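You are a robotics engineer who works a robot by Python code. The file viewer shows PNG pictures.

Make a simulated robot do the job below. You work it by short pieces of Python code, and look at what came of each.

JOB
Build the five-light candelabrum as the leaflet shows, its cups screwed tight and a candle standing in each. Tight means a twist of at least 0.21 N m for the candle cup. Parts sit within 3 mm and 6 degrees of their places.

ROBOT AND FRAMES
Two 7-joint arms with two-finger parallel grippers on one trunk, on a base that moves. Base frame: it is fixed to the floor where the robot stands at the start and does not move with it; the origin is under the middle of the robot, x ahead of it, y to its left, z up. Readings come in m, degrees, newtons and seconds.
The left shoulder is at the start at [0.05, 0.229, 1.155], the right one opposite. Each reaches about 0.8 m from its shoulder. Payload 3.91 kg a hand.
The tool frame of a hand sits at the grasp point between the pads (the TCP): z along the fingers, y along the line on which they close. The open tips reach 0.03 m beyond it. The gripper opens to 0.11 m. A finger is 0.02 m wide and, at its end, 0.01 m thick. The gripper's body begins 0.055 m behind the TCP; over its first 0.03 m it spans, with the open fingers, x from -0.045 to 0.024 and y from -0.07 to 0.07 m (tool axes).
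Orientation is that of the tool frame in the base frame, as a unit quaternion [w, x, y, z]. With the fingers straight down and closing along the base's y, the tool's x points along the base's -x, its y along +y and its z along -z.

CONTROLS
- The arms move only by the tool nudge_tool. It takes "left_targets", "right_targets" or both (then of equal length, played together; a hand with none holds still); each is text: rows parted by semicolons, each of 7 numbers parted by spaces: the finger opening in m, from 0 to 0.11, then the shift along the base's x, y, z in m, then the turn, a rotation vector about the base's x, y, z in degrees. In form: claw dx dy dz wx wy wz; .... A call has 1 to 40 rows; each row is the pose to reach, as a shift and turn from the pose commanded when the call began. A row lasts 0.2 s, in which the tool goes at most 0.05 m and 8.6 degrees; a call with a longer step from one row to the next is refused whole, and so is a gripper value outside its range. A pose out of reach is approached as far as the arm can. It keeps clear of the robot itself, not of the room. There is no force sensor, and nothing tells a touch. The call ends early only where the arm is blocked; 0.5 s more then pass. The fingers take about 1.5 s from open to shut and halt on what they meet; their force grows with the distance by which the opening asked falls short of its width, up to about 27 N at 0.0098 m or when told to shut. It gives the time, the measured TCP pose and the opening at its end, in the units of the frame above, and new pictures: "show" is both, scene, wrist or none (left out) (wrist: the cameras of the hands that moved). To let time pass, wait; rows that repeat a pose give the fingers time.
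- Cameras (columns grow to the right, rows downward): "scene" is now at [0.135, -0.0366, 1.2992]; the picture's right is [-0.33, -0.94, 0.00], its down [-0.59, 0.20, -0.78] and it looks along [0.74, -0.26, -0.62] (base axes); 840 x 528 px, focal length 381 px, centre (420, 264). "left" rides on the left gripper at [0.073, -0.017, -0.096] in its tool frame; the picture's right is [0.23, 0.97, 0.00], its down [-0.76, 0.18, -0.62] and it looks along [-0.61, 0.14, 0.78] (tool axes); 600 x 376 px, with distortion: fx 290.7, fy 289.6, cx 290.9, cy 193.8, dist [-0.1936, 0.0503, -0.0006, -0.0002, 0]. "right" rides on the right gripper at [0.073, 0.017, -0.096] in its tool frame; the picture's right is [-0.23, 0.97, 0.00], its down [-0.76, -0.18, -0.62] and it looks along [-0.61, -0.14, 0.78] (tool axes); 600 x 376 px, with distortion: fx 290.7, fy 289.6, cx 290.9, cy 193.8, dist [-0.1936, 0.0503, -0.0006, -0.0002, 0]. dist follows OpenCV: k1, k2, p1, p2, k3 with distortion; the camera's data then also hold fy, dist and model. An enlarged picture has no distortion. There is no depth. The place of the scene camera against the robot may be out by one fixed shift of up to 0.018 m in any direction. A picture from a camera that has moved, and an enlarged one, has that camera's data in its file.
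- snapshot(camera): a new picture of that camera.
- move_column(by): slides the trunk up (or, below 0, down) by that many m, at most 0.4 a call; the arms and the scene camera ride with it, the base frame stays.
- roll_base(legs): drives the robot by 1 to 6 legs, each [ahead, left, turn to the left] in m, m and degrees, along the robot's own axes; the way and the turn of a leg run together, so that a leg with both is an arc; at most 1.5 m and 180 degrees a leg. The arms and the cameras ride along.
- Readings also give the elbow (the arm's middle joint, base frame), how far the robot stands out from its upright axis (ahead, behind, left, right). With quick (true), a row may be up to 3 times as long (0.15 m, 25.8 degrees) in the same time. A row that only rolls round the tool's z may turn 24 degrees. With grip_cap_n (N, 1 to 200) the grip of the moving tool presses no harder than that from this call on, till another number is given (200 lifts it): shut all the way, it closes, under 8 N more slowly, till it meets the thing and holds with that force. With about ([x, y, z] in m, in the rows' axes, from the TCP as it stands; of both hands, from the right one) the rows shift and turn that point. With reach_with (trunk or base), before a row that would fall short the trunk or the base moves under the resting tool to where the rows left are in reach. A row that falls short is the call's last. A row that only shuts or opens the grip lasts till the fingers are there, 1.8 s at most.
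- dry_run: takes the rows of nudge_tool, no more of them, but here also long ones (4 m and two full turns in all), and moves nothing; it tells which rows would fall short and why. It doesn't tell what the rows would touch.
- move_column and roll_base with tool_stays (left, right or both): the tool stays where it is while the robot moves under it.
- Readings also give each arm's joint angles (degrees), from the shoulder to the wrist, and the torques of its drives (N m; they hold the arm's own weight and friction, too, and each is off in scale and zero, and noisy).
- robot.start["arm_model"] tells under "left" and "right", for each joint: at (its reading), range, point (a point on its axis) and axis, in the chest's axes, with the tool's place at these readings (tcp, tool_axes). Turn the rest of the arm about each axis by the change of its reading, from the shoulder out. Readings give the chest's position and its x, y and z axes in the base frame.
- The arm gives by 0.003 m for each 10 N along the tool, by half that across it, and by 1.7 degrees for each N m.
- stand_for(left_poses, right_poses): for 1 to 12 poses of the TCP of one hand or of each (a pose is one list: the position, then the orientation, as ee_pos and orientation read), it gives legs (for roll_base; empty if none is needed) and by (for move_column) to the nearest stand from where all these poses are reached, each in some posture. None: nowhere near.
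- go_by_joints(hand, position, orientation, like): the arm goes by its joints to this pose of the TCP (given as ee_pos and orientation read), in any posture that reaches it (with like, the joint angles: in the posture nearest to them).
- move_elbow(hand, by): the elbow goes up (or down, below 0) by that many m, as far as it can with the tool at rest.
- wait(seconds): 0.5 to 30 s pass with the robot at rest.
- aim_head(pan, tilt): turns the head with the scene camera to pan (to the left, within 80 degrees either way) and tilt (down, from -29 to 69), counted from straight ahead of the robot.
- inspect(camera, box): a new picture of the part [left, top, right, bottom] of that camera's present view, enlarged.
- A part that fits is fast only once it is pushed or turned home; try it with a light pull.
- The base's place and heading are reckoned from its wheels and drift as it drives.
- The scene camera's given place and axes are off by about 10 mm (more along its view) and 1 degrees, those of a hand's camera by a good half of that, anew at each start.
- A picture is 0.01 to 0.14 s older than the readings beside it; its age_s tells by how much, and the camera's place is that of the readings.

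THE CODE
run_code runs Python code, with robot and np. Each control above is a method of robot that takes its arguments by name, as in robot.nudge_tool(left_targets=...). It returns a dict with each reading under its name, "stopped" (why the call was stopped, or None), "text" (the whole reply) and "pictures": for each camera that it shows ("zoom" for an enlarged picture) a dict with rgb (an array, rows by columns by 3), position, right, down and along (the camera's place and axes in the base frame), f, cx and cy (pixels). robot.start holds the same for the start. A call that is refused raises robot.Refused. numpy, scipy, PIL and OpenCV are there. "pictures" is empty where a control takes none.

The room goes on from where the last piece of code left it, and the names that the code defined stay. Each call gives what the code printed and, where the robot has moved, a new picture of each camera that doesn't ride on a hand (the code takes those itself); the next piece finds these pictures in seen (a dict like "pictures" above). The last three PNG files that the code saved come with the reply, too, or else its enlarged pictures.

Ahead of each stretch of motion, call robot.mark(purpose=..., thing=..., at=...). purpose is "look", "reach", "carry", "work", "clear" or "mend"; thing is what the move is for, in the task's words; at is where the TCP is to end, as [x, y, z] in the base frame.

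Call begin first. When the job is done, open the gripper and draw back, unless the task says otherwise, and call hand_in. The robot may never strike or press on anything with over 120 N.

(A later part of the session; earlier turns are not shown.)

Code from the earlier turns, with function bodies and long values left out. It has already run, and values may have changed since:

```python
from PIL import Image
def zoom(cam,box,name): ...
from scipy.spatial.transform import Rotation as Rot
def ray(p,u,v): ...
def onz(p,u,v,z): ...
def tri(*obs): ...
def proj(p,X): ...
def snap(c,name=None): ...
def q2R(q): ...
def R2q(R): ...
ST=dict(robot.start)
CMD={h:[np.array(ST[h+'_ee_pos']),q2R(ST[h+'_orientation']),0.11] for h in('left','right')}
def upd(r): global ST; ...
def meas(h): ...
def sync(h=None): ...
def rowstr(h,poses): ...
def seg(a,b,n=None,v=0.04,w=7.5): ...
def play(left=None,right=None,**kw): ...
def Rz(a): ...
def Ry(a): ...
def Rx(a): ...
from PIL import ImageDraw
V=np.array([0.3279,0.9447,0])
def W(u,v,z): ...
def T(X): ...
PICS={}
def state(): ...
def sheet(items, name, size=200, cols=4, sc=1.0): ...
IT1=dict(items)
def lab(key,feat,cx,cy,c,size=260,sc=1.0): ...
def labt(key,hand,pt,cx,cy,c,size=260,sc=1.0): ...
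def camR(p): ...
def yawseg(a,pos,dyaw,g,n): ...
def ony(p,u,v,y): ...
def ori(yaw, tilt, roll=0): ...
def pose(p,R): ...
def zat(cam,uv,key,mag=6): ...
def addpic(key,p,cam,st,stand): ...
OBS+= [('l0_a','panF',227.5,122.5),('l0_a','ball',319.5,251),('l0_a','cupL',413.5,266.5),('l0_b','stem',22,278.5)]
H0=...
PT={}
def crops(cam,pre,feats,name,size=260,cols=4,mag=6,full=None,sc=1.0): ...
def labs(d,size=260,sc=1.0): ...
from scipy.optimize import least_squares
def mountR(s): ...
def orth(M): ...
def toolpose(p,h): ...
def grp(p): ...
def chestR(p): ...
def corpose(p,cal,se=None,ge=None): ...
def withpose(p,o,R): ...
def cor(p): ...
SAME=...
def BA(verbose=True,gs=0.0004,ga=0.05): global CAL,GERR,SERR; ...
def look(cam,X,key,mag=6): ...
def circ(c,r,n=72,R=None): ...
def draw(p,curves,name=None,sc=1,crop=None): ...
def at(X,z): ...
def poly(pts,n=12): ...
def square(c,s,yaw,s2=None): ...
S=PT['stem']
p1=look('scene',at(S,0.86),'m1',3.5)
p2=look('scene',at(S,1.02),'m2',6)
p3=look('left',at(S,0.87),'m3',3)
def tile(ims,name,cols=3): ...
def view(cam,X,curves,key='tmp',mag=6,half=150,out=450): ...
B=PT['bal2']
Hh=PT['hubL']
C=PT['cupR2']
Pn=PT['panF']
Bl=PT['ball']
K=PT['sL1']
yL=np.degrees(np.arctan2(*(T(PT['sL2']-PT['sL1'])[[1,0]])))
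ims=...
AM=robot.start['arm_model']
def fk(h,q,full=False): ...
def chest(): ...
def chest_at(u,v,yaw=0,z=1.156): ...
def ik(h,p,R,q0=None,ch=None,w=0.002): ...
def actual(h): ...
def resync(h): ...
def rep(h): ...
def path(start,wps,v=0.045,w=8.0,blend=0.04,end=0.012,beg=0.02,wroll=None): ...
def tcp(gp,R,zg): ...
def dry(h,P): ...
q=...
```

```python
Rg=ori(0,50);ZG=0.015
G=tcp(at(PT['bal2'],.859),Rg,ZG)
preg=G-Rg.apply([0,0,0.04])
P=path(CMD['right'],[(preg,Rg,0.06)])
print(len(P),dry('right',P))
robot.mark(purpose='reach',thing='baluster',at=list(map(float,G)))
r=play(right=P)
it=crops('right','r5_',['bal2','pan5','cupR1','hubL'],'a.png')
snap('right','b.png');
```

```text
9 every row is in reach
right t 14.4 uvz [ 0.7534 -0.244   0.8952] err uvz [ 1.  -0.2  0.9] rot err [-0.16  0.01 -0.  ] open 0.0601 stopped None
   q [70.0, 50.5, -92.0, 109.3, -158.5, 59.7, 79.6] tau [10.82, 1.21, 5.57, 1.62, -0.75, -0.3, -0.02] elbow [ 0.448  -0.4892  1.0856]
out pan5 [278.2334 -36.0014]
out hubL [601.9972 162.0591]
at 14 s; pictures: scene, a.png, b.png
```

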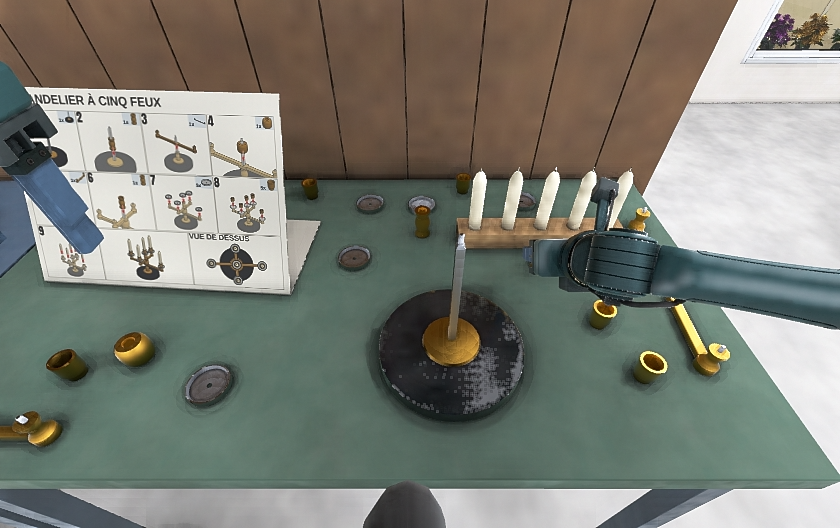

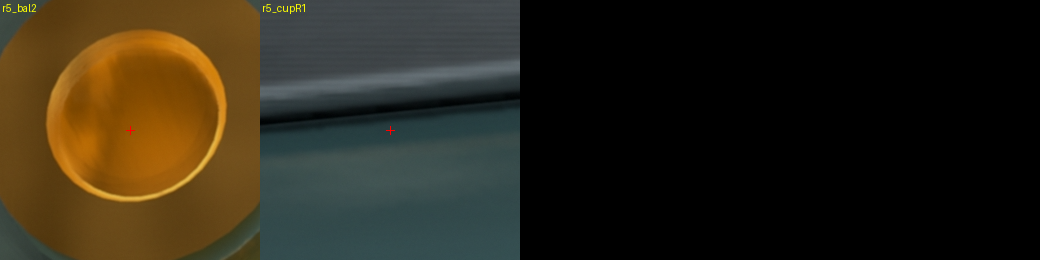

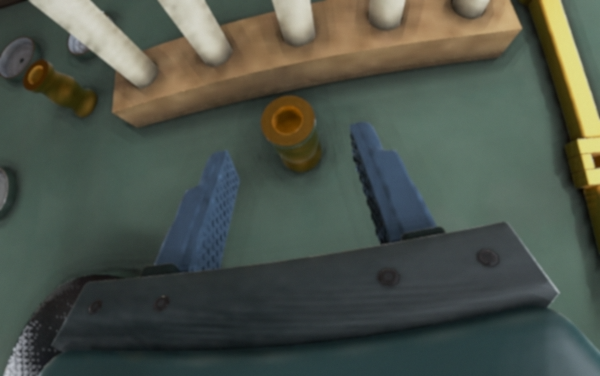

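```python
labs({'r5_bal2':(137,115.5)})
it=crops('right','r5_',['bal1'],None)
Sx=snap('scene');print(Sx['position'],Sx['along'],ST['chest position'],ST['chest axes'])
it+=crops('scene','s5_',['stem','bal1','panF','cupR2'],None)
sheet(it,'a.png',cols=5,size=260)
BA(False);print(T(PT['bal2']),T(PT['bal1']),T(PT['stem']))
G=tcp(at(PT['bal2'],.859),Rg,ZG)
err=actual('right')[0]-CMD['right'][0]
P=path(CMD['right'],[(G-0.5*err,Rg,0.05)],end=0.008)
P.append((P[-1][0],Rg,0.0))
r=play(right=P,grip_cap_n=20)
snap('right','b.png');
```

```text
[ 0.3071 -0.1404  1.2909] [ 0.6642 -0.2401 -0.7079] [0.181, -0.0949, 1.1595] [[0.941, -0.3384, 0.0], [0.3384, 0.941, -0.0001], [0.0, 0.0001, 1.0]]
cost 22.772788632594384 n 107 tip [-0.2419  0.1789 -0.0606]
scene [ 0.3849  0.877  -1.9115] [ 0.2489 -0.1841  0.0828] [-1.2244 -2.3203  1.4864] sd [3.5193 4.334  4.1362] [0.1213 0.0895 0.0534]
left [-0.8571 -3.0522 -1.8641] [ 0.1156  0.0831 -0.1821] [] sd [0.4459 0.5721 0.8258] [0.1223 0.1175 0.1039]
right [-0.3385 -0.283   0.2061] [-0.1549 -0.0052 -0.08  ] [] sd [0.2925 0.5951 0.7807] [0.1373 0.0638 0.0662]
stand {0: (array([-2.0751, -1.9686]), np.float64(-0.33560088961907075)), 1: (array([0., 0.]), np.float64(0.0))}
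worst [('l0_b', 'stem', array([0.4, 0.6])), ('l0_a', 'ball', array([-0.2,  0.6])), ('l0_a', 'panF', array([-0.1,  0.6])), ('s1_hubL', 'hubL', array([0.6, 0.2])), ('s1_pan3', 'pan3', array([-0.5,  0.2])), ('s1_rf', 'tool', array([-0.2, -0.5])), ('s1_rf', 'tool', array([ 0. , -0.5])), ('s1_cupL', 'cupL', array([-0.4, -0.2]))]
[ 0.7962 -0.2445  0.8737] [ 0.8937 -0.0446  0.8737] [ 0.6289 -0.0801  1.0405]
right t 17.1 uvz [ 0.7863 -0.2442  0.8674] err uvz [ 2.   0.2 -0.8] rot err [-0.1   0.07 -0.01] open 0.0283 stopped None
   q [69.9, 46.2, -93.7, 99.6, -158.5, 54.1, 79.2] tau [11.89, 0.96, 5.62, 1.78, -0.61, -0.25, 0.01] elbow [ 0.4626 -0.4728  1.0742]
at 17 s; pictures: scene, a.png, b.png
```

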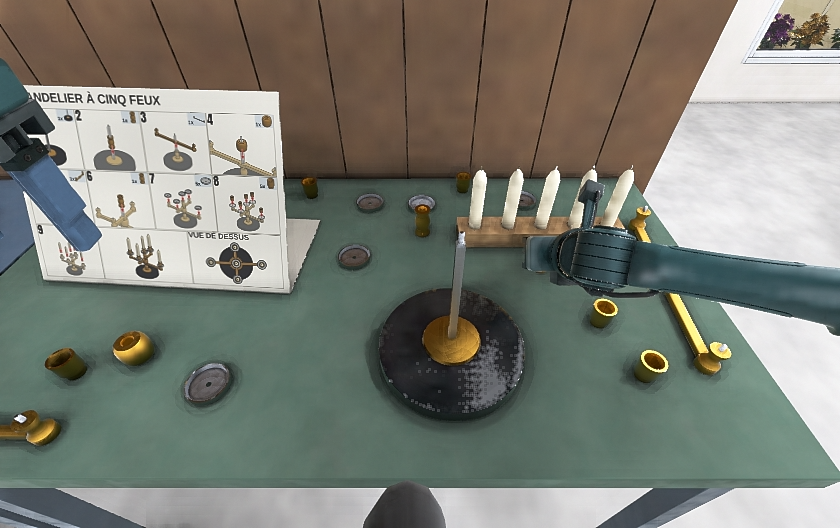

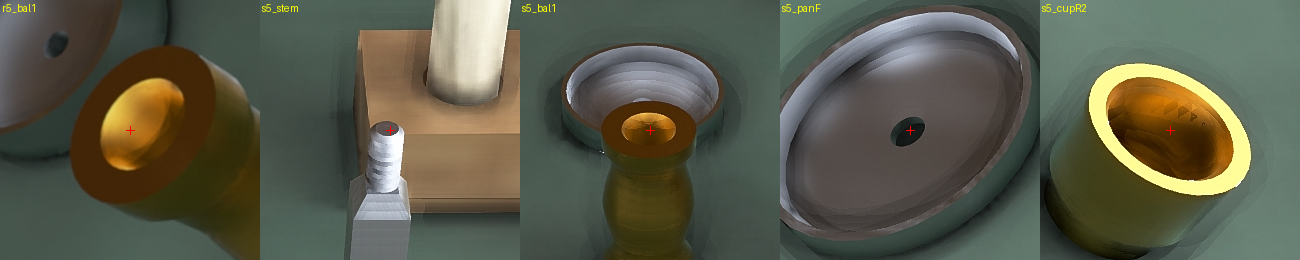

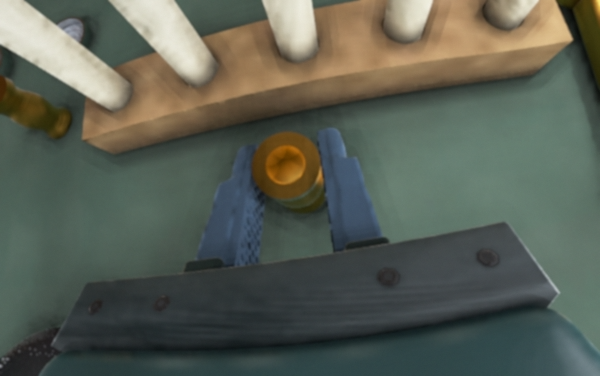

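```python
labs({'r5_bal1':(142,124),('r5_bal1','pan4'):(57,44.5),'s5_stem':(386,129),'s5_bal1':(649,128.5),'s5_panF':(908,131.5),'s5_cupR2':(1170,129.5)})
PT['pan4']=at(PT['pan4r'],.8226);H0['pan4']=.8226;SAME[0].append('pan4')
def hold(h,X,Rw=None):
    a,R=actual(h);return (R.inv().apply(np.asarray(X)-a),R.inv()*(Rw or Rot.identity()))
def held(h,H):
    a,R=actual(h);return a+R.apply(H[0]),R*H[1]
def toolfor(H,X,Rw=None,R=None):
    if R is None: R=Rw*H[1].inv()
    return np.asarray(X)-R.apply(H[0]),R
HB=hold('right',PT['bal2']);print(HB[0])
im0=view('right',PT['bal2'],[circ(PT['bal2'],0.014,48),circ(PT['bal2'],0.008,36),circ(at(PT['bal2'],.819),0.014,48)],mag=4,half=180)
R60=ori(60,50)
tg,_=toolfor(HB,at(S,1.0404+0.055+0.012),R=R60)
p0=CMD['right'][0]
P=path(CMD['right'],[(p0+W(-.01,0,.10),ori(3,50),0),(tg+W(.035,-.055,.012),ori(45,50),0),(tg,R60,0)],blend=0.05)
print(len(P),dry('right',P))
robot.mark(purpose='carry',thing='baluster',at=list(map(float,tg-[0,0,.19])))
r=play(right=P)
X,Rw=held('right',HB);M=Rw.as_matrix();print('held top',T(X),Rw.apply([0,0,1]))
cur=[circ(X,0.014,48,M),circ(X,0.008,36,M),circ(X-M[:,2]*0.055,0.014,48,M),circ(PT['stem'],0.002,12)]
im1=view('right',X,cur,mag=4,half=180)
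im2=view('scene',X-[0,0,.04],cur,mag=3,half=180)
tile([im0,im1,im2],'a.png')
```

```text
[0.0113 0.0003 0.0036]
12 every row is in reach
right t 20.0 uvz [ 0.6239 -0.0896  1.1005] err uvz [ 0.3 -1.  -0.5] rot err [-0.09 -0.01 -0.09] open 0.0283 stopped None
   q [95.9, 52.5, -82.8, 126.4, -94.6, 49.3, 18.8] tau [10.12, -0.62, 6.36, -0.9, -0.2, -1.02, -0.02] elbow [ 0.4502 -0.4982  1.1814]
held top [ 0.6291 -0.0811  1.1068] [ 0.0006 -0.0007  1.    ]
at 20 s; pictures: scene, a.png
```

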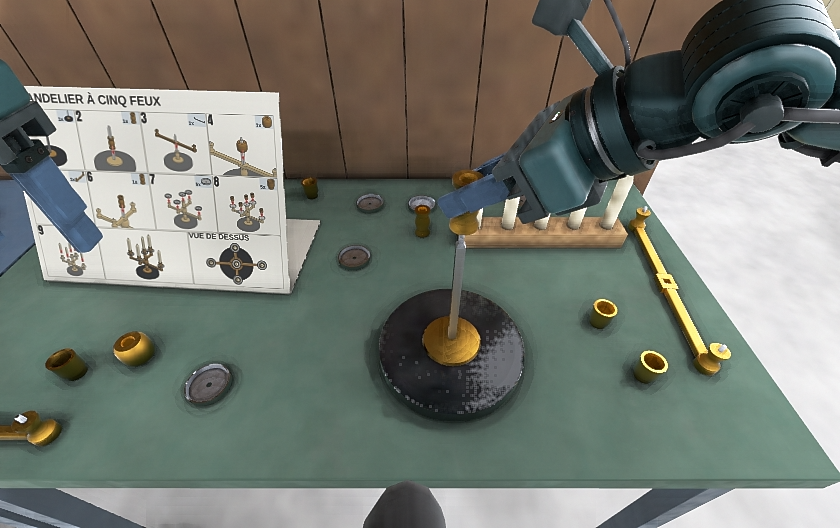

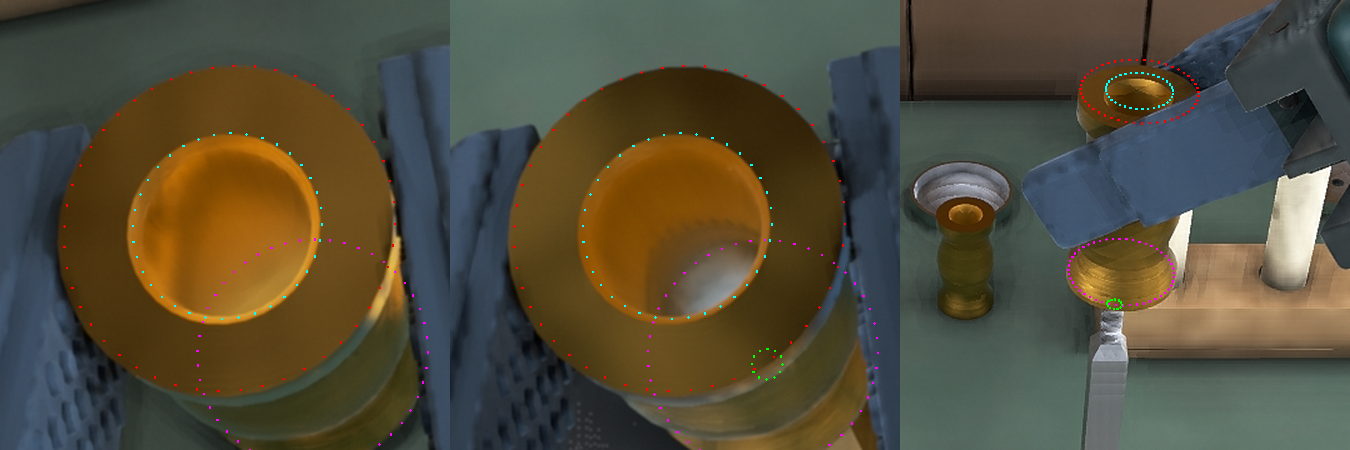

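```python
def rel(h,d,g=None,R=None):
    return (CMD[h][0]+np.asarray(d),R or CMD[h][1],CMD[h][2] if g is None else g)
P=[rel('right',W(0,0.0007,-z)) for z in(0.005,0.012,0.020,0.028,0.038,0.05,0.065)]
r=play(right=P)
X,Rw=held('right',HB);M=Rw.as_matrix();print('held top',T(X),Rw.apply([0,0,1]))
cur=[circ(X,0.014,48,M),circ(X,0.008,36,M),circ(X-M[:,2]*0.055,0.014,48,M),circ(PT['stem'],0.002,12)]
im1=view('right',X,cur,mag=4,half=180)
im2=view('scene',X-[0,0,.03],cur,mag=3,half=180)
tile([im1,im2],'a.png',2)
```

```text
right t 21.8 uvz [ 0.6244 -0.0882  1.0348] err uvz [ 0.8 -0.3 -1.3] rot err [-0.13  0.03 -0.15] open 0.0283 stopped None
   q [88.5, 53.0, -88.4, 127.8, -106.8, 43.0, 21.4] tau [10.01, -0.24, 5.98, 0.7, -0.17, -1.06, -0.04] elbow [ 0.4517 -0.4991  1.1502]
held top [ 0.6296 -0.0797  1.0411] [ 0.0015 -0.0003  1.    ]
at 22 s; pictures: scene, a.png
```

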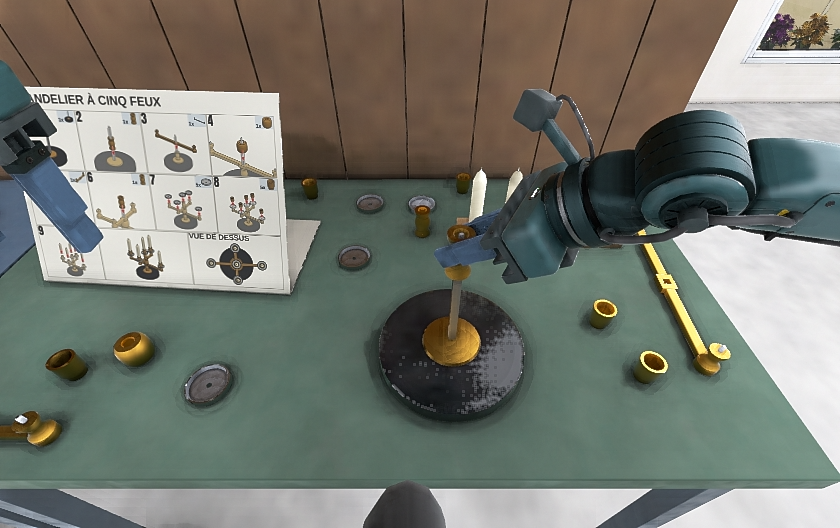

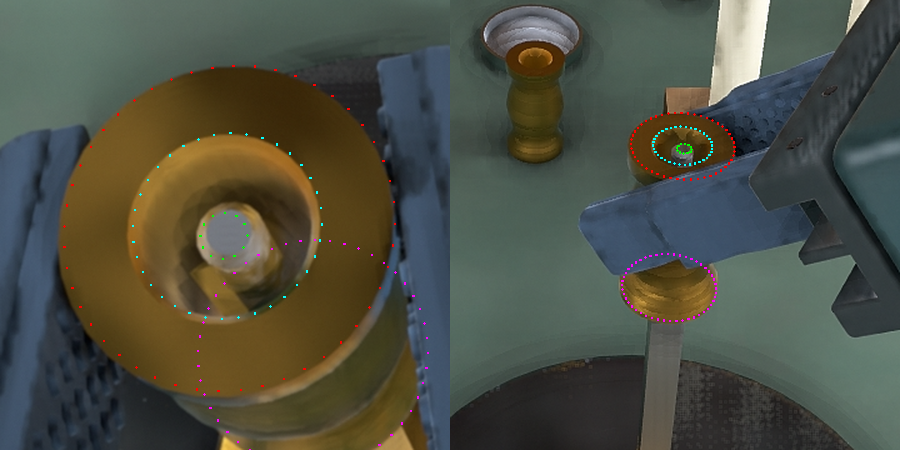

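```python
pm=cor(PICS['m2'])
a=onz(pm,270+307/2.5,140+316/2.5,1.0245);b=onz(pm,270+452/2.5,140+316/2.5,1.0245)
print('stem edge',T(a),T(b),np.degrees(np.arctan2(T(a-b)[0],T(a-b)[1])))
X,_=held('right',HB);dz=X[2]-0.9148
P=path(CMD['right'],[rel('right',W(-0.0003,0,-dz))],v=0.025,end=0.005,beg=0.012)
r=play(right=P)
X,Rw=held('right',HB);M=Rw.as_matrix();print('held top',T(X))
cur=[circ(X,0.014,48,M),circ(X-M[:,2]*0.055,0.014,48,M),circ(at(S,.86),0.014,48),circ(PT['stem'],0.002,12)]
im1=view('right',X,cur,mag=3,half=180)
im2=view('scene',X-[0,0,.03],cur,mag=4,half=180)
tile([im1,im2],'a.png',2);snap('right','b.png');
```

```text
stem edge [ 0.6238 -0.0749  1.0245] [ 0.6237 -0.0849  1.0245] 0.87271646606947
right t 23.7 uvz [ 0.623  -0.0873  0.9092] err uvz [-0.3  0.6 -0.6] rot err [-0.16  0.   -0.23] open 0.0283 stopped None
   q [71.1, 51.1, -94.4, 122.4, -129.3, 32.7, 24.3] tau [9.65, -0.44, 5.9, 2.59, -0.26, -0.96, 0.02] elbow [ 0.4438 -0.4907  1.0874]
held top [ 0.6283 -0.0789  0.9155]
at 24 s; pictures: scene, a.png, b.png
```

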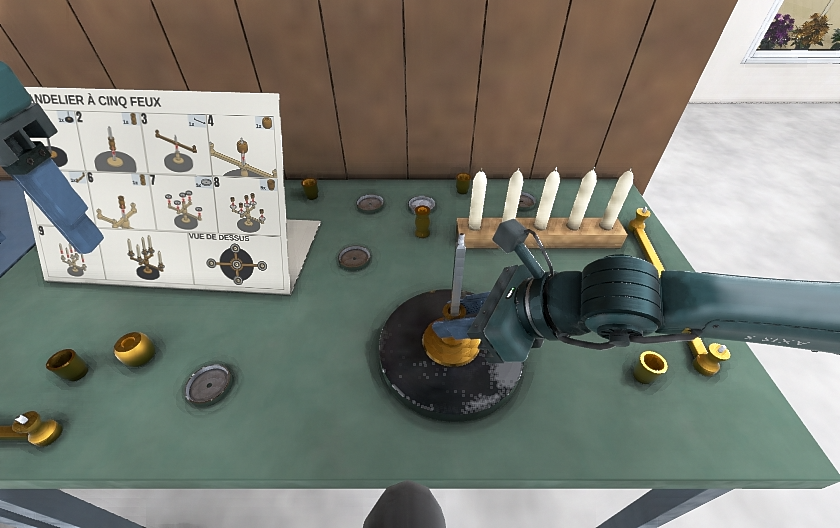

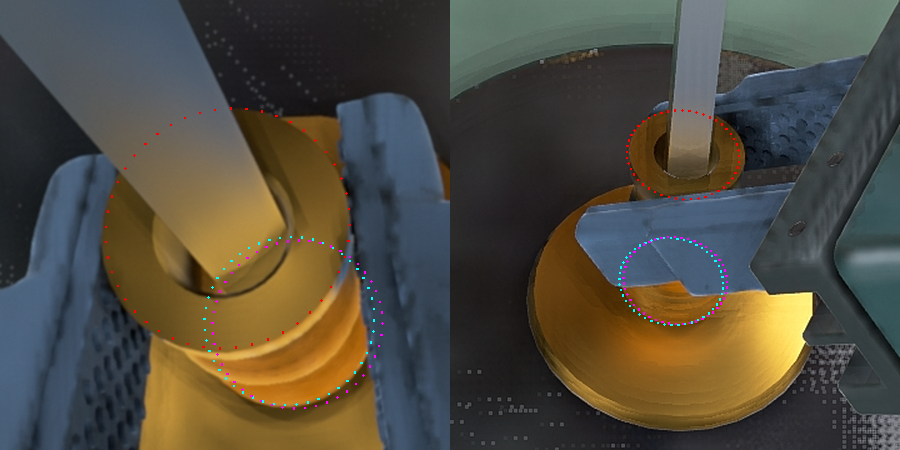

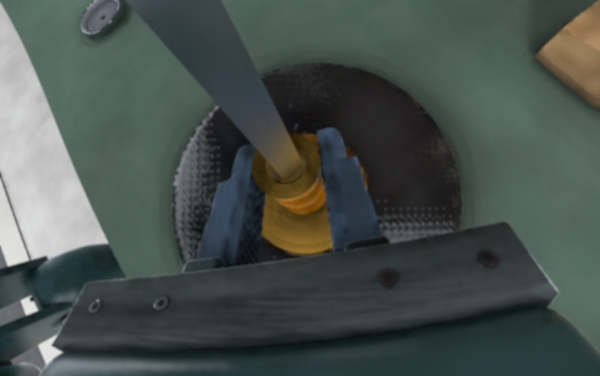

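```python
robot.mark(purpose='clear',thing='baluster',at=list(map(float,CMD['right'][0]+W(-.025,-.045,.03))))
play(right=[rel('right',[0,0,0],0.05)])
YL=yL;RL=ori(YL,33)
def tipto(X,R,zlow):  # TCP so that the finger's lower tip corner is over X at height zlow
    return at(X,zlow)-R.apply([-0.01,0,0.03])
GL=tipto(PT['hubL'],RL,0.8215)
robot.mark(purpose='reach',thing='long arm',at=list(map(float,GL)))
P=path(CMD['right'],[rel('right',W(-.03,-.055,.035)),(GL+W(-.03,.04,.085),ori(5,36),0.05),(GL+[0,0,0.03],RL,0.05)],blend=0.04)
print(len(P),dry('right',P))
r=play(right=P)
it=crops('right','r6_',['hubL','sL2','sL1','cupR1','cupR2'],'a.png',cols=5)
snap('right','b.png');
```

```text
right t 24.5 uvz [ 0.6229 -0.0871  0.9092] err uvz [-0.4  0.8 -0.6] rot err [-0.15 -0.01 -0.21] open 0.0504 stopped None
   q [71.0, 51.0, -94.4, 122.3, -129.3, 32.7, 24.3] tau [9.59, 0.78, 5.2, 2.31, -0.19, -0.75, 0.01] elbow [ 0.4438 -0.4907  1.0874]
13 every row is in reach
right t 27.5 uvz [ 0.743  -0.4409  0.8833] err uvz [ 0.9 -0.2  1.2] rot err [-0.2   0.12  0.03] open 0.0504 stopped None
   q [77.5, 68.9, -94.6, 95.1, -119.2, 47.8, 43.3] tau [9.75, 1.74, 5.94, 0.98, -0.37, -0.49, 0.01] elbow [ 0.3737 -0.5441  1.1243]
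out sL2 [ 236.7419 -111.3771]
out sL1 [340.0318 427.7223]
out cupR2 [217.7442 433.8241]
at 28 s; pictures: scene, a.png, b.png
```

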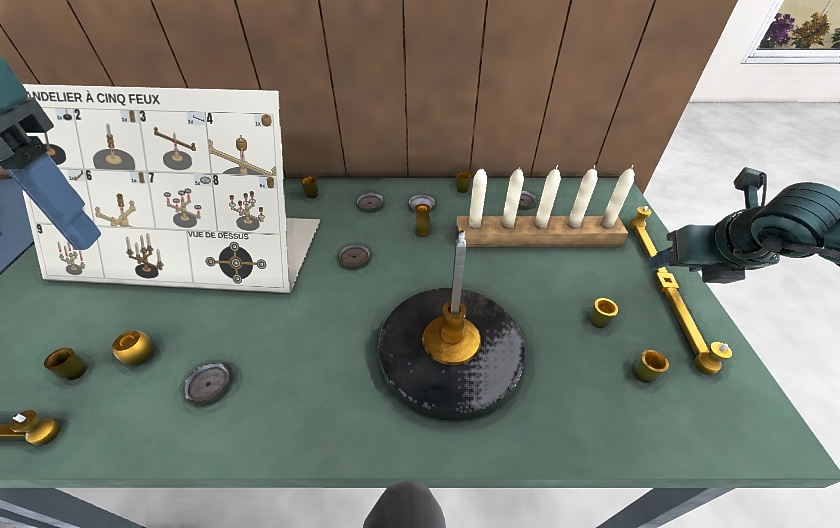

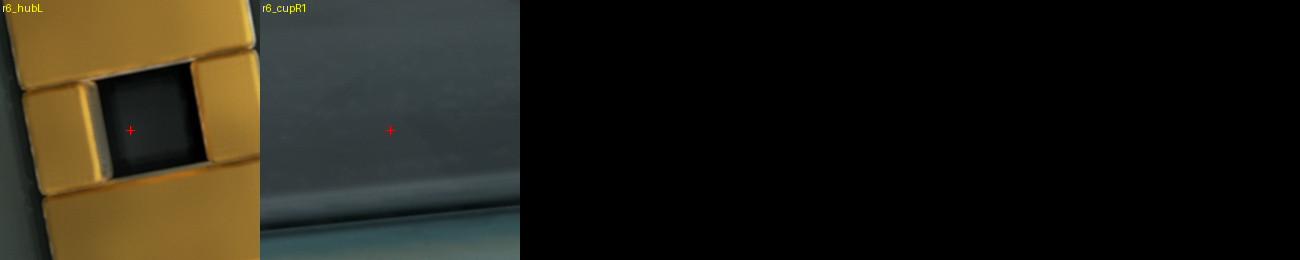

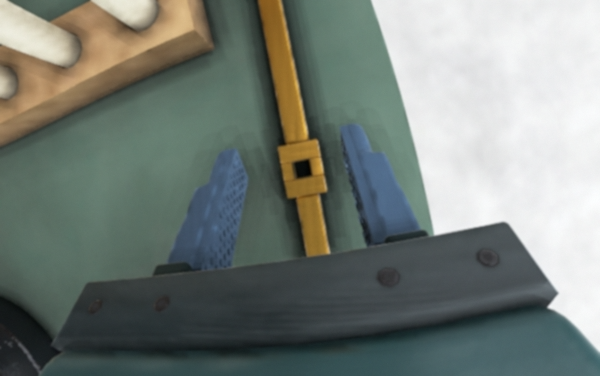

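```python
labs({'r6_hubL':(149.5,121)})
a,R=actual('right');op=ST['right_opening']
it=crops('right','r6_',[('tA',a+R.apply([.01,-op/2,.03])),('tB',a+R.apply([.01,op/2,.03]))],None)
it+=crops('scene','s6_',['stem','hubL','sL1'],None)
sheet(it,'a.png',cols=5)
BA(False);print(T(PT['hubL']),T(PT['stem']),T(PT['bal2']),T(PT['panF']))
Hh=PT['hubL']
im=view('right',Hh,[square(Hh,0.032,yL,0.024),square(Hh,0.011,yL),square(Hh,0.16,yL,0.013)],mag=2,half=185,out=740);im.save('b.png')
```

```text
cost 30.85942891167549 n 120 tip [-0.2439  0.2095 -0.0663]
scene [-0.0201  1.9885 -2.9108] [ 0.2681 -0.1403  0.0885] [-0.0268 -2.6679  1.4826] sd [3.2871 4.2242 4.0613] [0.0942 0.0823 0.0479]
left [-0.9294 -3.0382 -1.8262] [ 0.1223  0.1052 -0.1664] [] sd [0.44   0.5607 0.8093] [0.112  0.1138 0.1032]
right [-0.34   -0.2096 -0.0061] [-0.1479 -0.0218 -0.0525] [] sd [0.2969 0.5716 0.7522] [0.1203 0.0633 0.063 ]
stand {0: (array([-2.5227, -2.0484]), np.float64(-0.3566504912622676)), 1: (array([0., 0.]), np.float64(0.0))}
worst [('l0_b', 'stem', array([0.6, 0.8])), ('s1_hubL', 'hubL', array([0.8, 0.3])), ('l0_a', 'ball', array([-0.3,  0.6])), ('l0_a', 'panF', array([-0.2,  0.6])), ('s1_pan3', 'pan3', array([-0.5,  0.2])), ('s1_rf', 'tool', array([-0.2, -0.5])), ('s1_rf', 'tool', array([ 0. , -0.5])), ('s1_cupL', 'cupL', array([-0.4, -0.2]))]
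[ 0.7506 -0.4428  0.8306] [ 0.6289 -0.0802  1.0404] [ 0.7961 -0.2447  0.8738] [0.5818 0.2434 0.8223]
at 28 s; pictures: a.png, b.png
```

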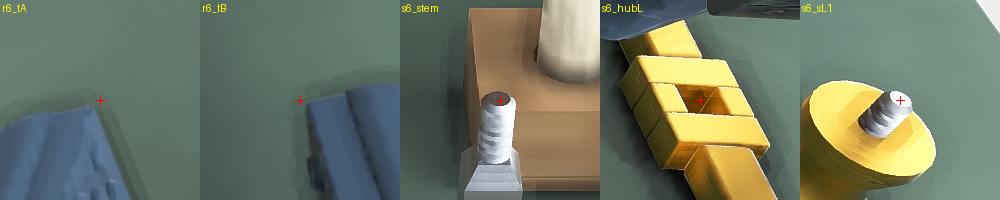

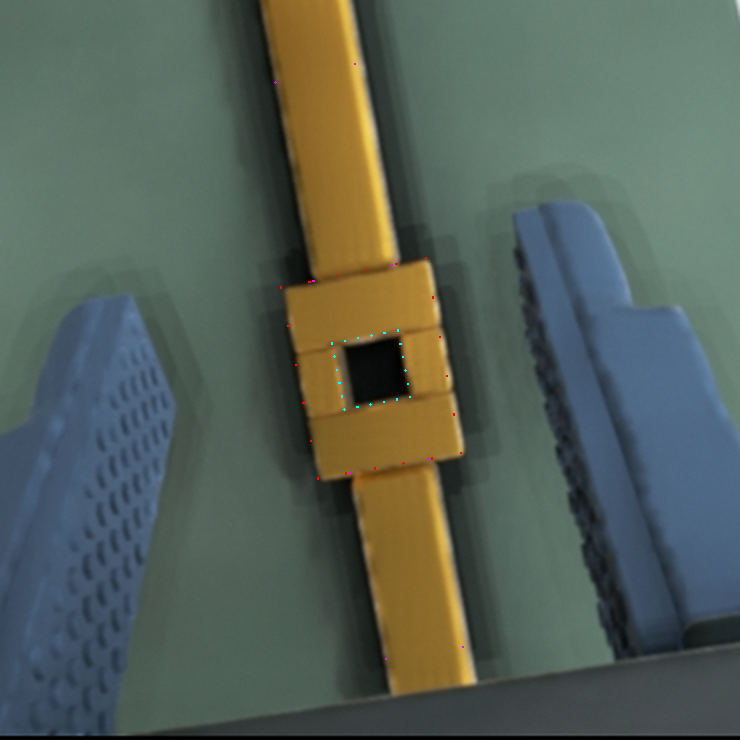

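```python
labs({'s6_stem':(498,99),'s6_hubL':(703,100),'s6_sL1':(901,99)},size=200)
labt('r6_tA','right',(0.01,-op/2,0.03),93,107,IT1['r6_tA'],200);labt('r6_tB','right',(0.01,op/2,0.03),106,101,IT1['r6_tB'],200)
BA(False)
Hh=onz(cor(PICS['r6_hubL']),*[o[2:] for o in OBS if o[0]=='r6_hubL'][0],PT['hubL'][2]);print(T(Hh),T(PT['hubL']))
GL=tipto(Hh-W(0.001,0,0),RL,0.8212)
err=actual('right')[0]-CMD['right'][0]
P=path(CMD['right'],[(GL-0.6*err,RL,0.042)],end=0.006,beg=0.012)
P.append((P[-1][0],RL,0.0))
r=play(right=P,grip_cap_n=200)
a,R=actual('right');print('low corner',T(a+R.apply([-.01,0,.03])))
im=view('right',Hh,[square(Hh,0.032,yL,0.024),square(Hh,0.011,yL),square(Hh,0.16,yL,0.013)],mag=3,half=185,out=550)
im2=view('scene',Hh,[square(Hh,0.032,yL,0.024)],mag=5,half=185,out=550);tile([im,im2],'a.png',2)
```

```text
cost 34.60603729535326 n 130 tip [-0.2683  0.4922 -0.012 ]
scene [ 0.9117  1.9395 -3.4606] [ 0.2686 -0.1531  0.0995] [ 0.479  -1.9517  1.2917] sd [3.2105 4.2021 4.0368] [0.0927 0.0798 0.0459]
left [-1.0493 -2.9523 -2.3658] [ 0.1225  0.1394 -0.158 ] [] sd [0.4377 0.5566 0.7382] [0.1114 0.1117 0.1029]
right [-0.2324 -0.1924 -0.3442] [-0.1477 -0.0299 -0.0441] [] sd [0.2445 0.5372 0.7265] [0.1165 0.0623 0.0621]
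stand {0: (array([-2.3077, -2.294 ]), np.float64(-0.3633955491209915)), 1: (array([0., 0.]), np.float64(0.0))}
worst [('l0_b', 'stem', array([0.8, 0.9])), ('s1_hubL', 'hubL', array([1. , 0.3])), ('l0_a', 'panF', array([-0.3,  0.7])), ('l0_a', 'ball', array([-0.4,  0.6])), ('s1_rf', 'tool', array([-0.3, -0.5])), ('s1_pan3', 'pan3', array([-0.5,  0.3])), ('s1_cupL', 'cupL', array([-0.4, -0.2])), ('s1_rf', 'tool', array([-0. , -0.5]))]
[ 0.7503 -0.4435  0.831 ] [ 0.7505 -0.443   0.831 ]
right t 29.2 uvz [ 0.7412 -0.444   0.8512] err uvz [ 0.3 -1.3  0.1] rot err [-0.18  0.02  0.  ] open 0.0241 stopped None
   q [73.8, 67.5, -95.2, 92.8, -122.0, 43.9, 45.2] tau [9.43, 2.23, 5.9, 0.96, -0.25, -0.52, -0.13] elbow [ 0.3782 -0.5422  1.1143]
low corner [ 0.7491 -0.4448  0.8206]
at 29 s; pictures: scene, a.png
```

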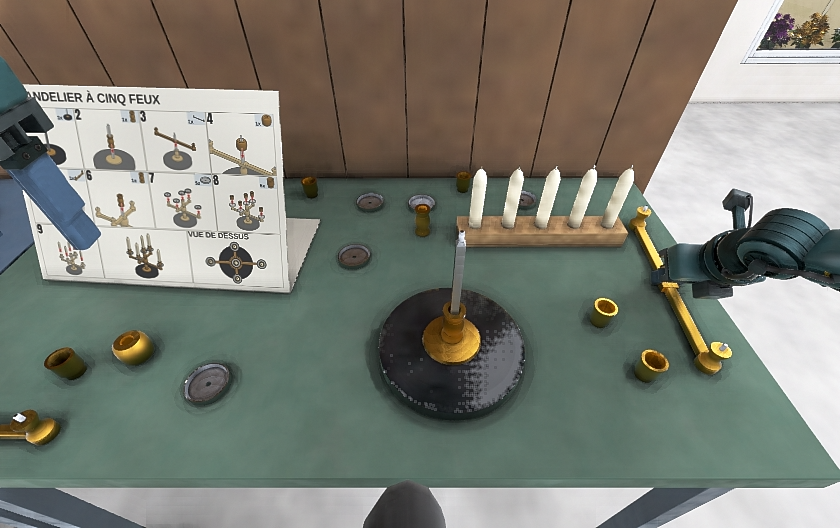

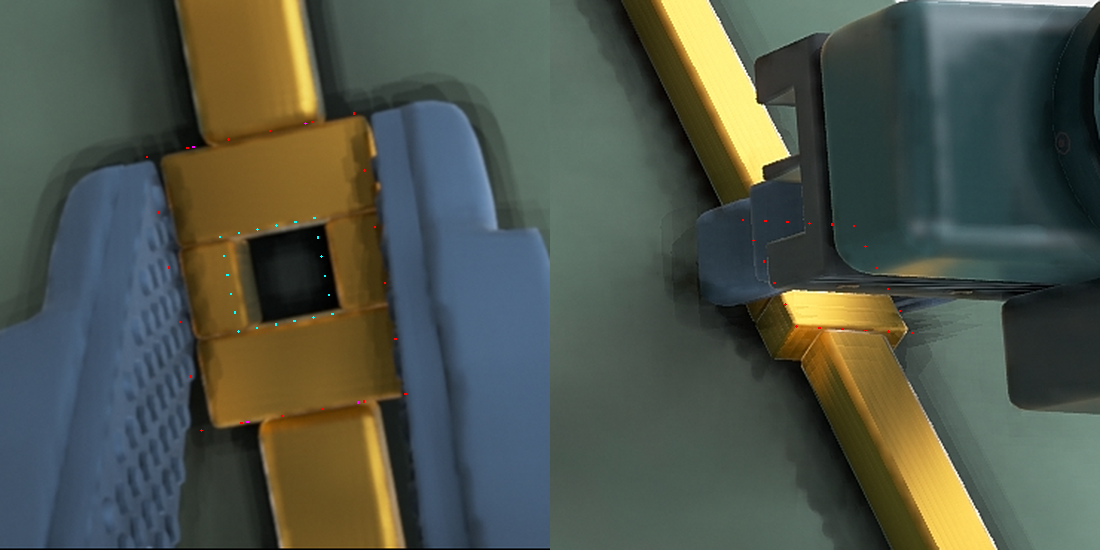

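```python
def unv(key,x,y,dx=0,dy=0):
    x0,y0,sc=PICS[key]['crop'];return x0+(x-dx)/sc,y0+(y-dy)/sc
Xh=Hh+W(0,-0.0013,0)
HL=hold('right',Xh,Rz(-19.14+yL));print(HL[0])
YS=-0.6
tg,Rt=toolfor(HL,at(S,1.0404+0.011+0.012),Rz(-19.14+90+YS))
p0=CMD['right'][0]
P=path(CMD['right'],[(p0+[0,0,.19],RL,0),(tg+W(.03,-.14,.02),Rz(-35)*Rt,0),(tg,Rt,0)],blend=0.05,beg=0.008,v=0.04,w=7)
print(len(P),dry('right',P))
robot.mark(purpose='carry',thing='long arm',at=list(map(float,tg-[0,0,.137])))
r=play(right=P)
def armcurves(X,Rw,half):
    M=Rw.as_matrix();f=lambda a,b,c:X+M@np.array([a,b,c])
    sq=lambda a,b,z:poly([f(i*a/2,j*b/2,z) for i,j in((1,1),(1,-1),(-1,-1),(-1,1))],6)
    return [sq(.032,.024,0),sq(.011,.011,0),np.concatenate([circ(f(s*half,0,.029),0.012,30,M) for s in(1,-1)]+[circ(f(s*half,0,.0395),0.002,8,M) for s in(1,-1)]),circ(PT['stem'],0.002,12),square(at(PT['stem'],1.0245),0.01,YS)]
X,Rw=held('right',HL);print('hub',T(X),(Rz(19.14)*Rw).as_euler('zyx',degrees=True))
cur=armcurves(X,Rw,0.149)
im1=view('right',X,cur,'v1',mag=4,half=185,out=500)
im2=view('scene',X,cur,'v2',mag=5,half=185,out=500)
im3=view('scene',X+Rw.apply([.149,0,.02]),cur,'v3',mag=5,half=185,out=500)
im4=view('scene',X+Rw.apply([-.149,0,.02]),cur,'v4',mag=5,half=185,out=500)
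tile([im1,im2,im3,im4],'a.png',2)
```

```text
[-0.0033 -0.      0.022 ]
22 every row is in reach
right t 34.2 uvz [ 0.6319 -0.0915  1.0833] err uvz [ 3.1 -2.1 -0.3] rot err [-0.08 -0.1  -0.41] open 0.0241 stopped None
   q [93.6, 41.7, -78.8, 107.5, -70.6, 71.7, -23.7] tau [14.33, -0.31, 8.35, -0.52, 0.51, -1.26, 0.05] elbow [ 0.4906 -0.4521  1.1785]
hub [ 0.6321 -0.0823  1.063 ] [88.9884 -0.1001 -0.0801]
at 34 s; pictures: scene, a.png
```

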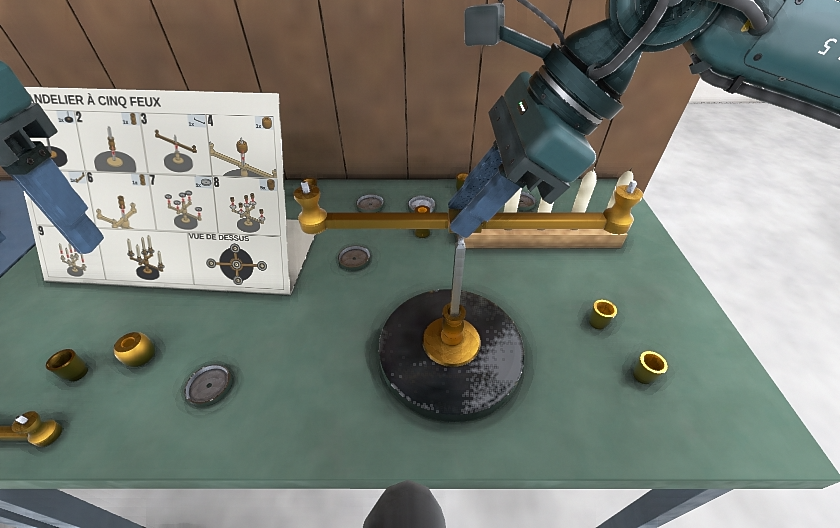

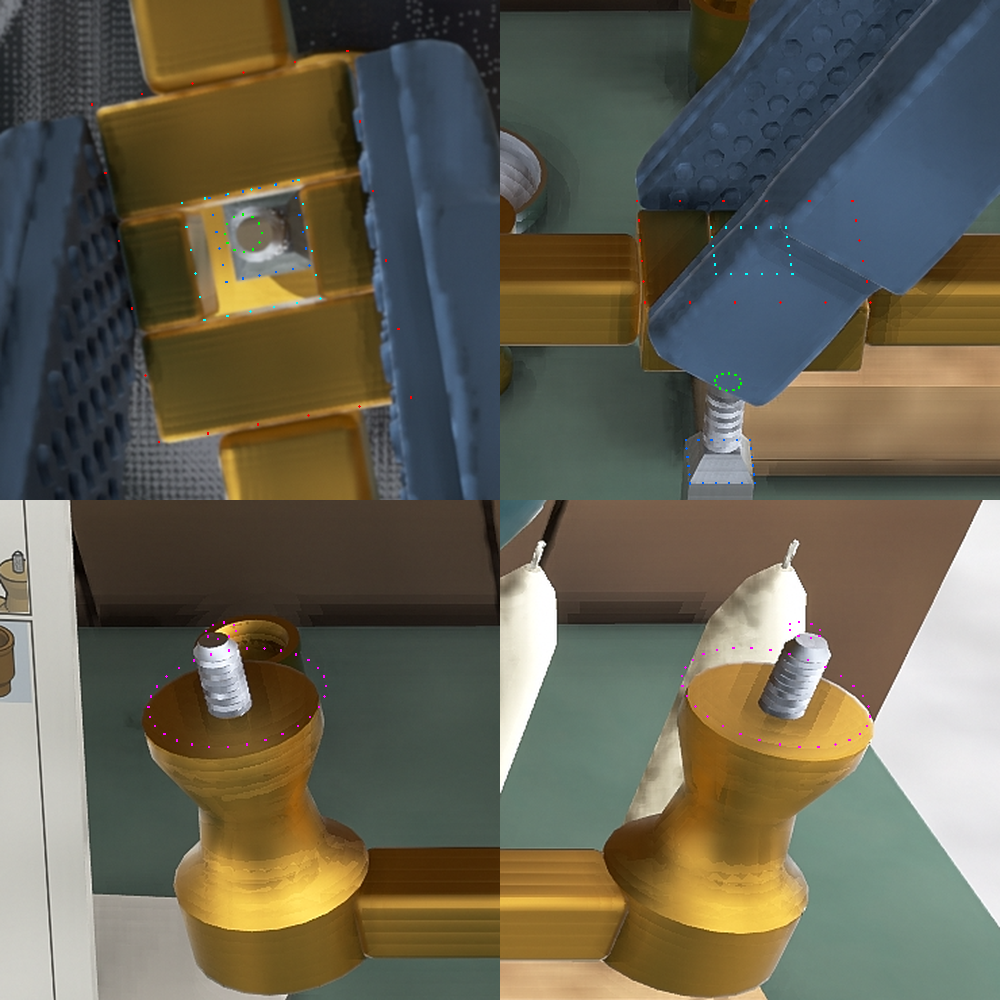

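```python
def shift(h,d,dyaw=0,about=None,g=None):
    p,R,g0=CMD[h];Q=Rz(dyaw)
    if about is not None: p=np.asarray(about)+Q.apply(p-about)
    return (p+np.asarray(d),Q*R,g0 if g is None else g)
d=at(S,0)-at(X,0)
P=[shift('right',d+[0,0,-.003],0.4,X),shift('right',d+[0,0,-.007],0.4,X)]
r=play(right=P)
print(ST['chest position'],ST['chest axes'])
X,Rw=held('right',HL);print('hub',T(X),(Rz(19.14)*Rw).as_euler('zyx',degrees=True))
cur=armcurves(X,Rw,0.149)
im1=view('right',X,cur,'v1',mag=4,half=185,out=500)
im2=view('scene',X,cur,'v2',mag=5,half=185,out=500)
tile([im1,im2],'a.png',2)
```

```text
right t 35.7 uvz [ 0.6269 -0.0877  1.0774] err uvz [ 1.3 -0.5  0.8] rot err [-0.23  0.01 -0.38] open 0.0241 stopped None
   q [93.0, 41.6, -79.1, 108.5, -71.2, 71.1, -23.4] tau [14.51, -0.88, 8.34, -0.43, 0.5, -1.18, 0.05] elbow [ 0.4906 -0.4542  1.1748]
[0.1811, -0.0954, 1.1575] [[0.941, -0.3384, -0.0005], [0.3384, 0.941, 0.0], [0.0004, -0.0002, 1.0]]
hub [ 0.627  -0.0785  1.0572] [89.4203  0.0077 -0.2348]
at 36 s; pictures: scene, a.png
```

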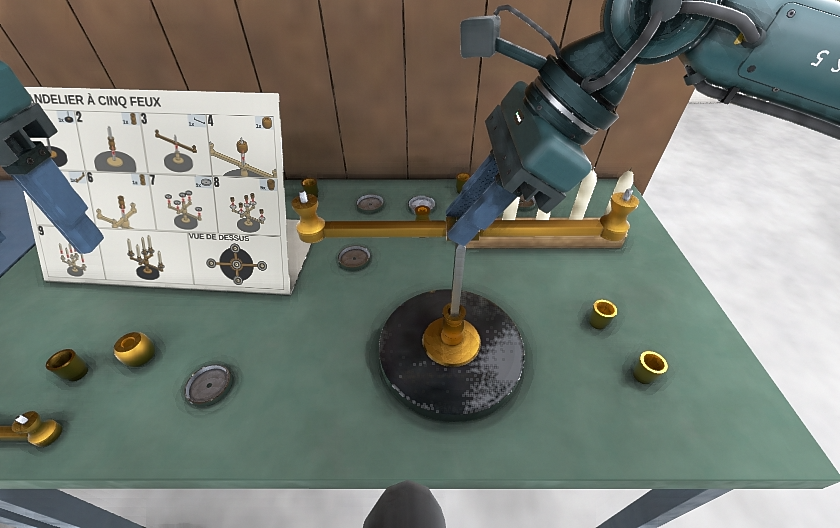

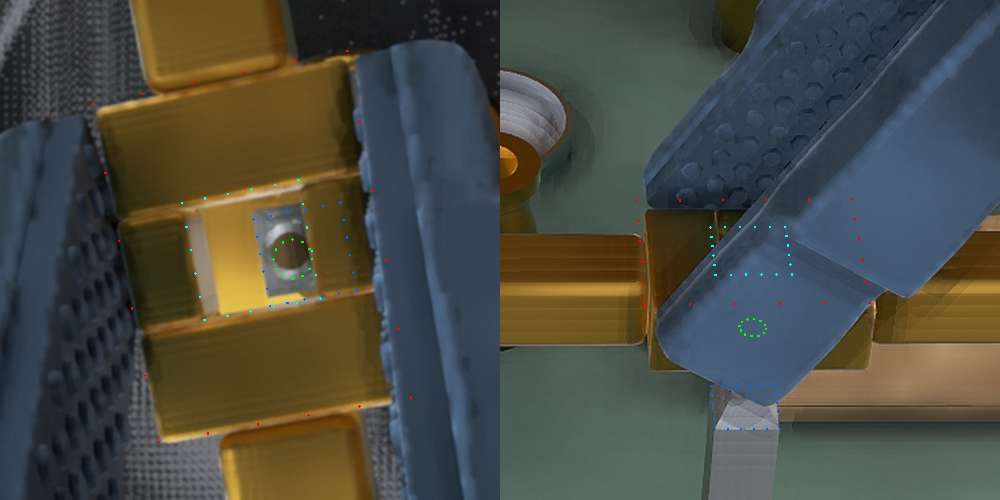

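```python
P=[rel('right',W(0.001,-0.0003,-z)) for z in(0.003,0.008,0.014,0.020,0.026,0.032,0.038,0.045,0.053)]
r=play(right=P)
X,Rw=held('right',HL);print('hub',T(X),(Rz(19.14)*Rw).as_euler('zyx',degrees=True))
cur=armcurves(X,Rw,0.149)
im1=view('right',X,cur,'v1',mag=4,half=185,out=500)
im2=view('scene',X,cur,'v2',mag=4,half=185,out=500)
tile([im1,im2],'a.png',2)
```

```text
right t 37.9 uvz [ 0.6286 -0.0885  1.0252] err uvz [ 2.1 -1.1  1.6] rot err [-0.09 -0.32 -0.54] open 0.0241 stopped None
   q [87.5, 42.6, -82.0, 110.1, -76.9, 66.1, -24.7] tau [12.22, -1.04, 6.89, 2.14, 1.21, -0.7, 0.0] elbow [ 0.4888 -0.4585  1.1495]
hub [ 0.6288 -0.0794  1.005 ] [89.2602 -0.3218 -0.0927]
at 38 s; pictures: scene, a.png
```

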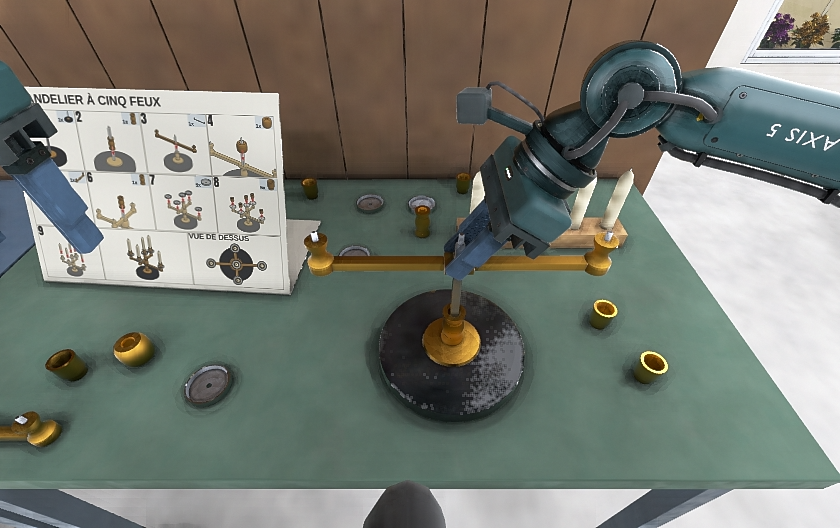

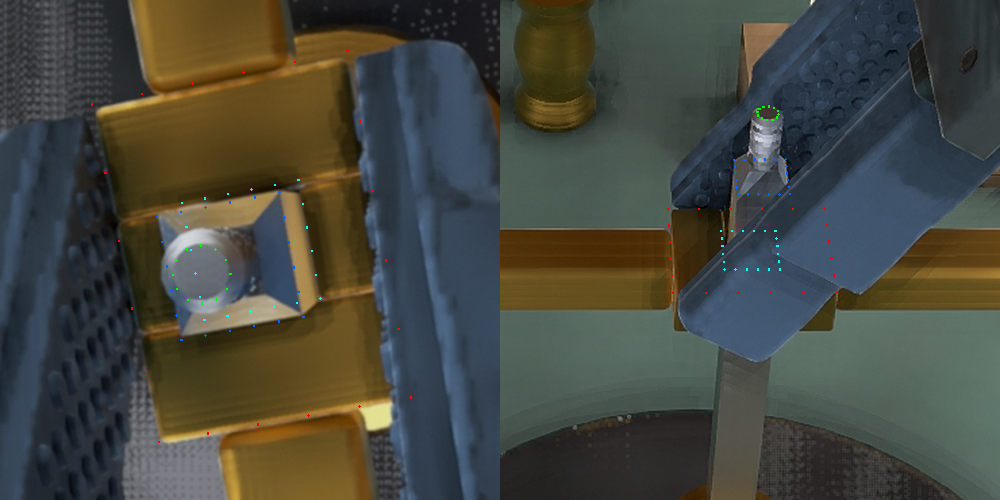

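```python
P=path(CMD['right'],[rel('right',W(0.0008,-0.0003,-0.0765))],v=0.018,end=0.004,beg=0.008)
r=play(right=P)
X,Rw=held('right',HL);print('hub',T(X),(Rz(19.14)*Rw).as_euler('zyx',degrees=True))
cur=armcurves(X,Rw,0.149)+[circ(at(S,.915),0.014,36)]
im1=view('right',X,cur,'v1',mag=3,half=185,out=500)
im2=view('scene',X,cur,'v2',mag=4,half=185,out=500)
tile([im1,im2],'a.png',2)
```

```text
right t 39.8 uvz [ 0.6287 -0.0891  0.949 ] err uvz [ 1.4 -1.4  1.9] rot err [-0.16 -0.27 -0.49] open 0.0241 stopped None
   q [81.1, 42.7, -87.7, 109.5, -83.4, 58.7, -27.6] tau [12.33, -0.92, 7.22, 2.86, 1.03, -0.89, 0.0] elbow [ 0.4863 -0.4568  1.1206]
hub [ 0.629  -0.08    0.9288] [89.3142 -0.266  -0.1639]
at 40 s; pictures: scene, a.png
```

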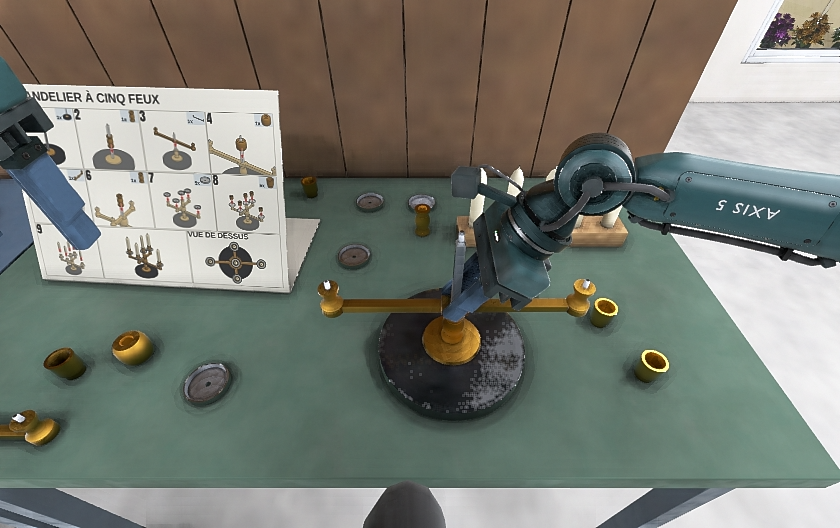

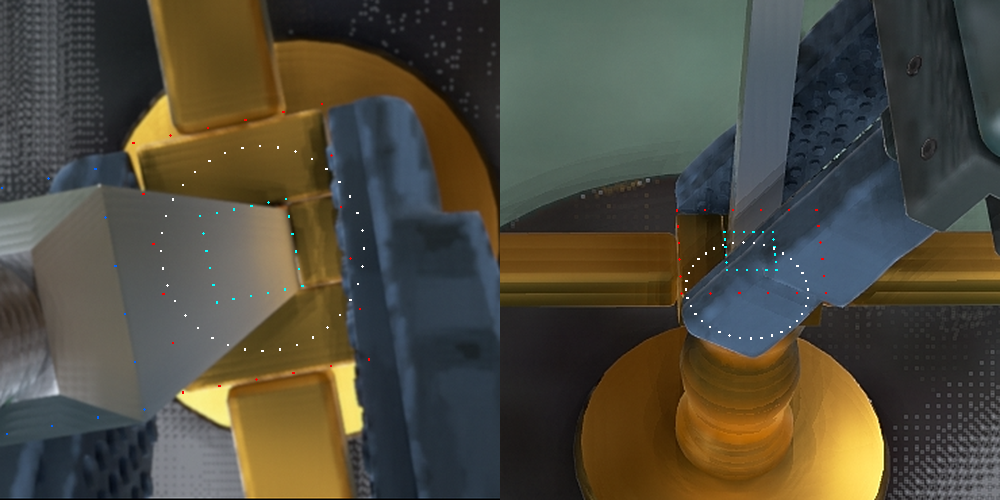

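```python
play(right=[rel('right',W(0,0,-0.0018)),rel('right',W(0,0,-0.0018),0.045)])
Rr=CMD['right'][1]
robot.mark(purpose='clear',thing='long arm',at=list(map(float,W(0.60,-0.33,1.12))))
PR=path(CMD['right'],[rel('right',W(0,-.055,.075)),(W(0.61,-0.33,1.11),ori(45,25),0.06)],blend=0.04)
Rb=ori(-30,33)
GB=tcp(at(PT['ball'],0.8395),Rb,0.016)
resync('left')
PL=path(CMD['left'],[(GB+[0,0,0.04],Rb,0.064)])
print(len(PL),len(PR),dry('left',PL),dry('right',PR))
r=play(right=PR[:4])
robot.mark(purpose='reach',thing='barrel',at=list(map(float,GB)))
r=play(left=PL,right=PR[4:])
PT['aL']=at(S,.9655)+Rz(YS).apply(V)*0.149;PT['aR']=at(S,.9655)-Rz(YS).apply(V)*0.149
it=crops('left','l7_',['ball','cupL','panF'],None)+crops('scene','s7_',['stem','aL','aR','ball'],None)
sheet(it,'a.png',size=260);snap('left','b.png');
```

```text
right t 40.7 uvz [ 0.6264 -0.0875  0.9463] err uvz [-0.9  0.3  1. ] rot err [-0.1  -0.24  0.11] open 0.045 stopped None
   q [80.7, 42.6, -87.8, 109.5, -83.4, 58.6, -28.1] tau [11.24, -0.76, 5.69, 0.91, 0.18, -0.55, 0.03] elbow [ 0.4847 -0.4561  1.1159]
8 11 every row is in reach every row is in reach
right t 41.9 uvz [ 0.6223 -0.1779  1.0364] err uvz [-2.  -1.5 -0.1] rot err [ 0.11  0.01 -0.19] open 0.0481 stopped None
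   q [88.8, 58.0, -81.0, 114.9, -73.0, 69.0, -26.9] tau [10.27, -0.61, 5.55, 0.1, 0.26, -0.49, 0.03] elbow [ 0.4273 -0.5134  1.1584]
left t 44.1 uvz [0.6207 0.3612 0.8928] err uvz [-0.9 -0.8 -0.1] rot err [-0.14 -0.14 -0.17] open 0.0639 stopped None
   q [96.9, 92.8, -116.8, 114.0, -92.8, 39.2, -10.4] tau [5.86, -0.6, 6.39, 0.77, 0.0, -0.39, -0.01] elbow [0.2604 0.5093 1.1436]
right t 44.1 uvz [ 0.609  -0.3302  1.1108] err uvz [-1.  -0.2  0.8] rot err [-0.31  0.12 -0.14] open 0.0597 stopped None
   q [101.7, 77.3, -77.7, 117.1, -75.1, 85.0, -3.0] tau [6.91, -2.74, 5.11, -0.79, 0.0, -0.52, -0.01] elbow [ 0.3327 -0.5578  1.1762]
at 44 s; pictures: scene, a.png, b.png
```

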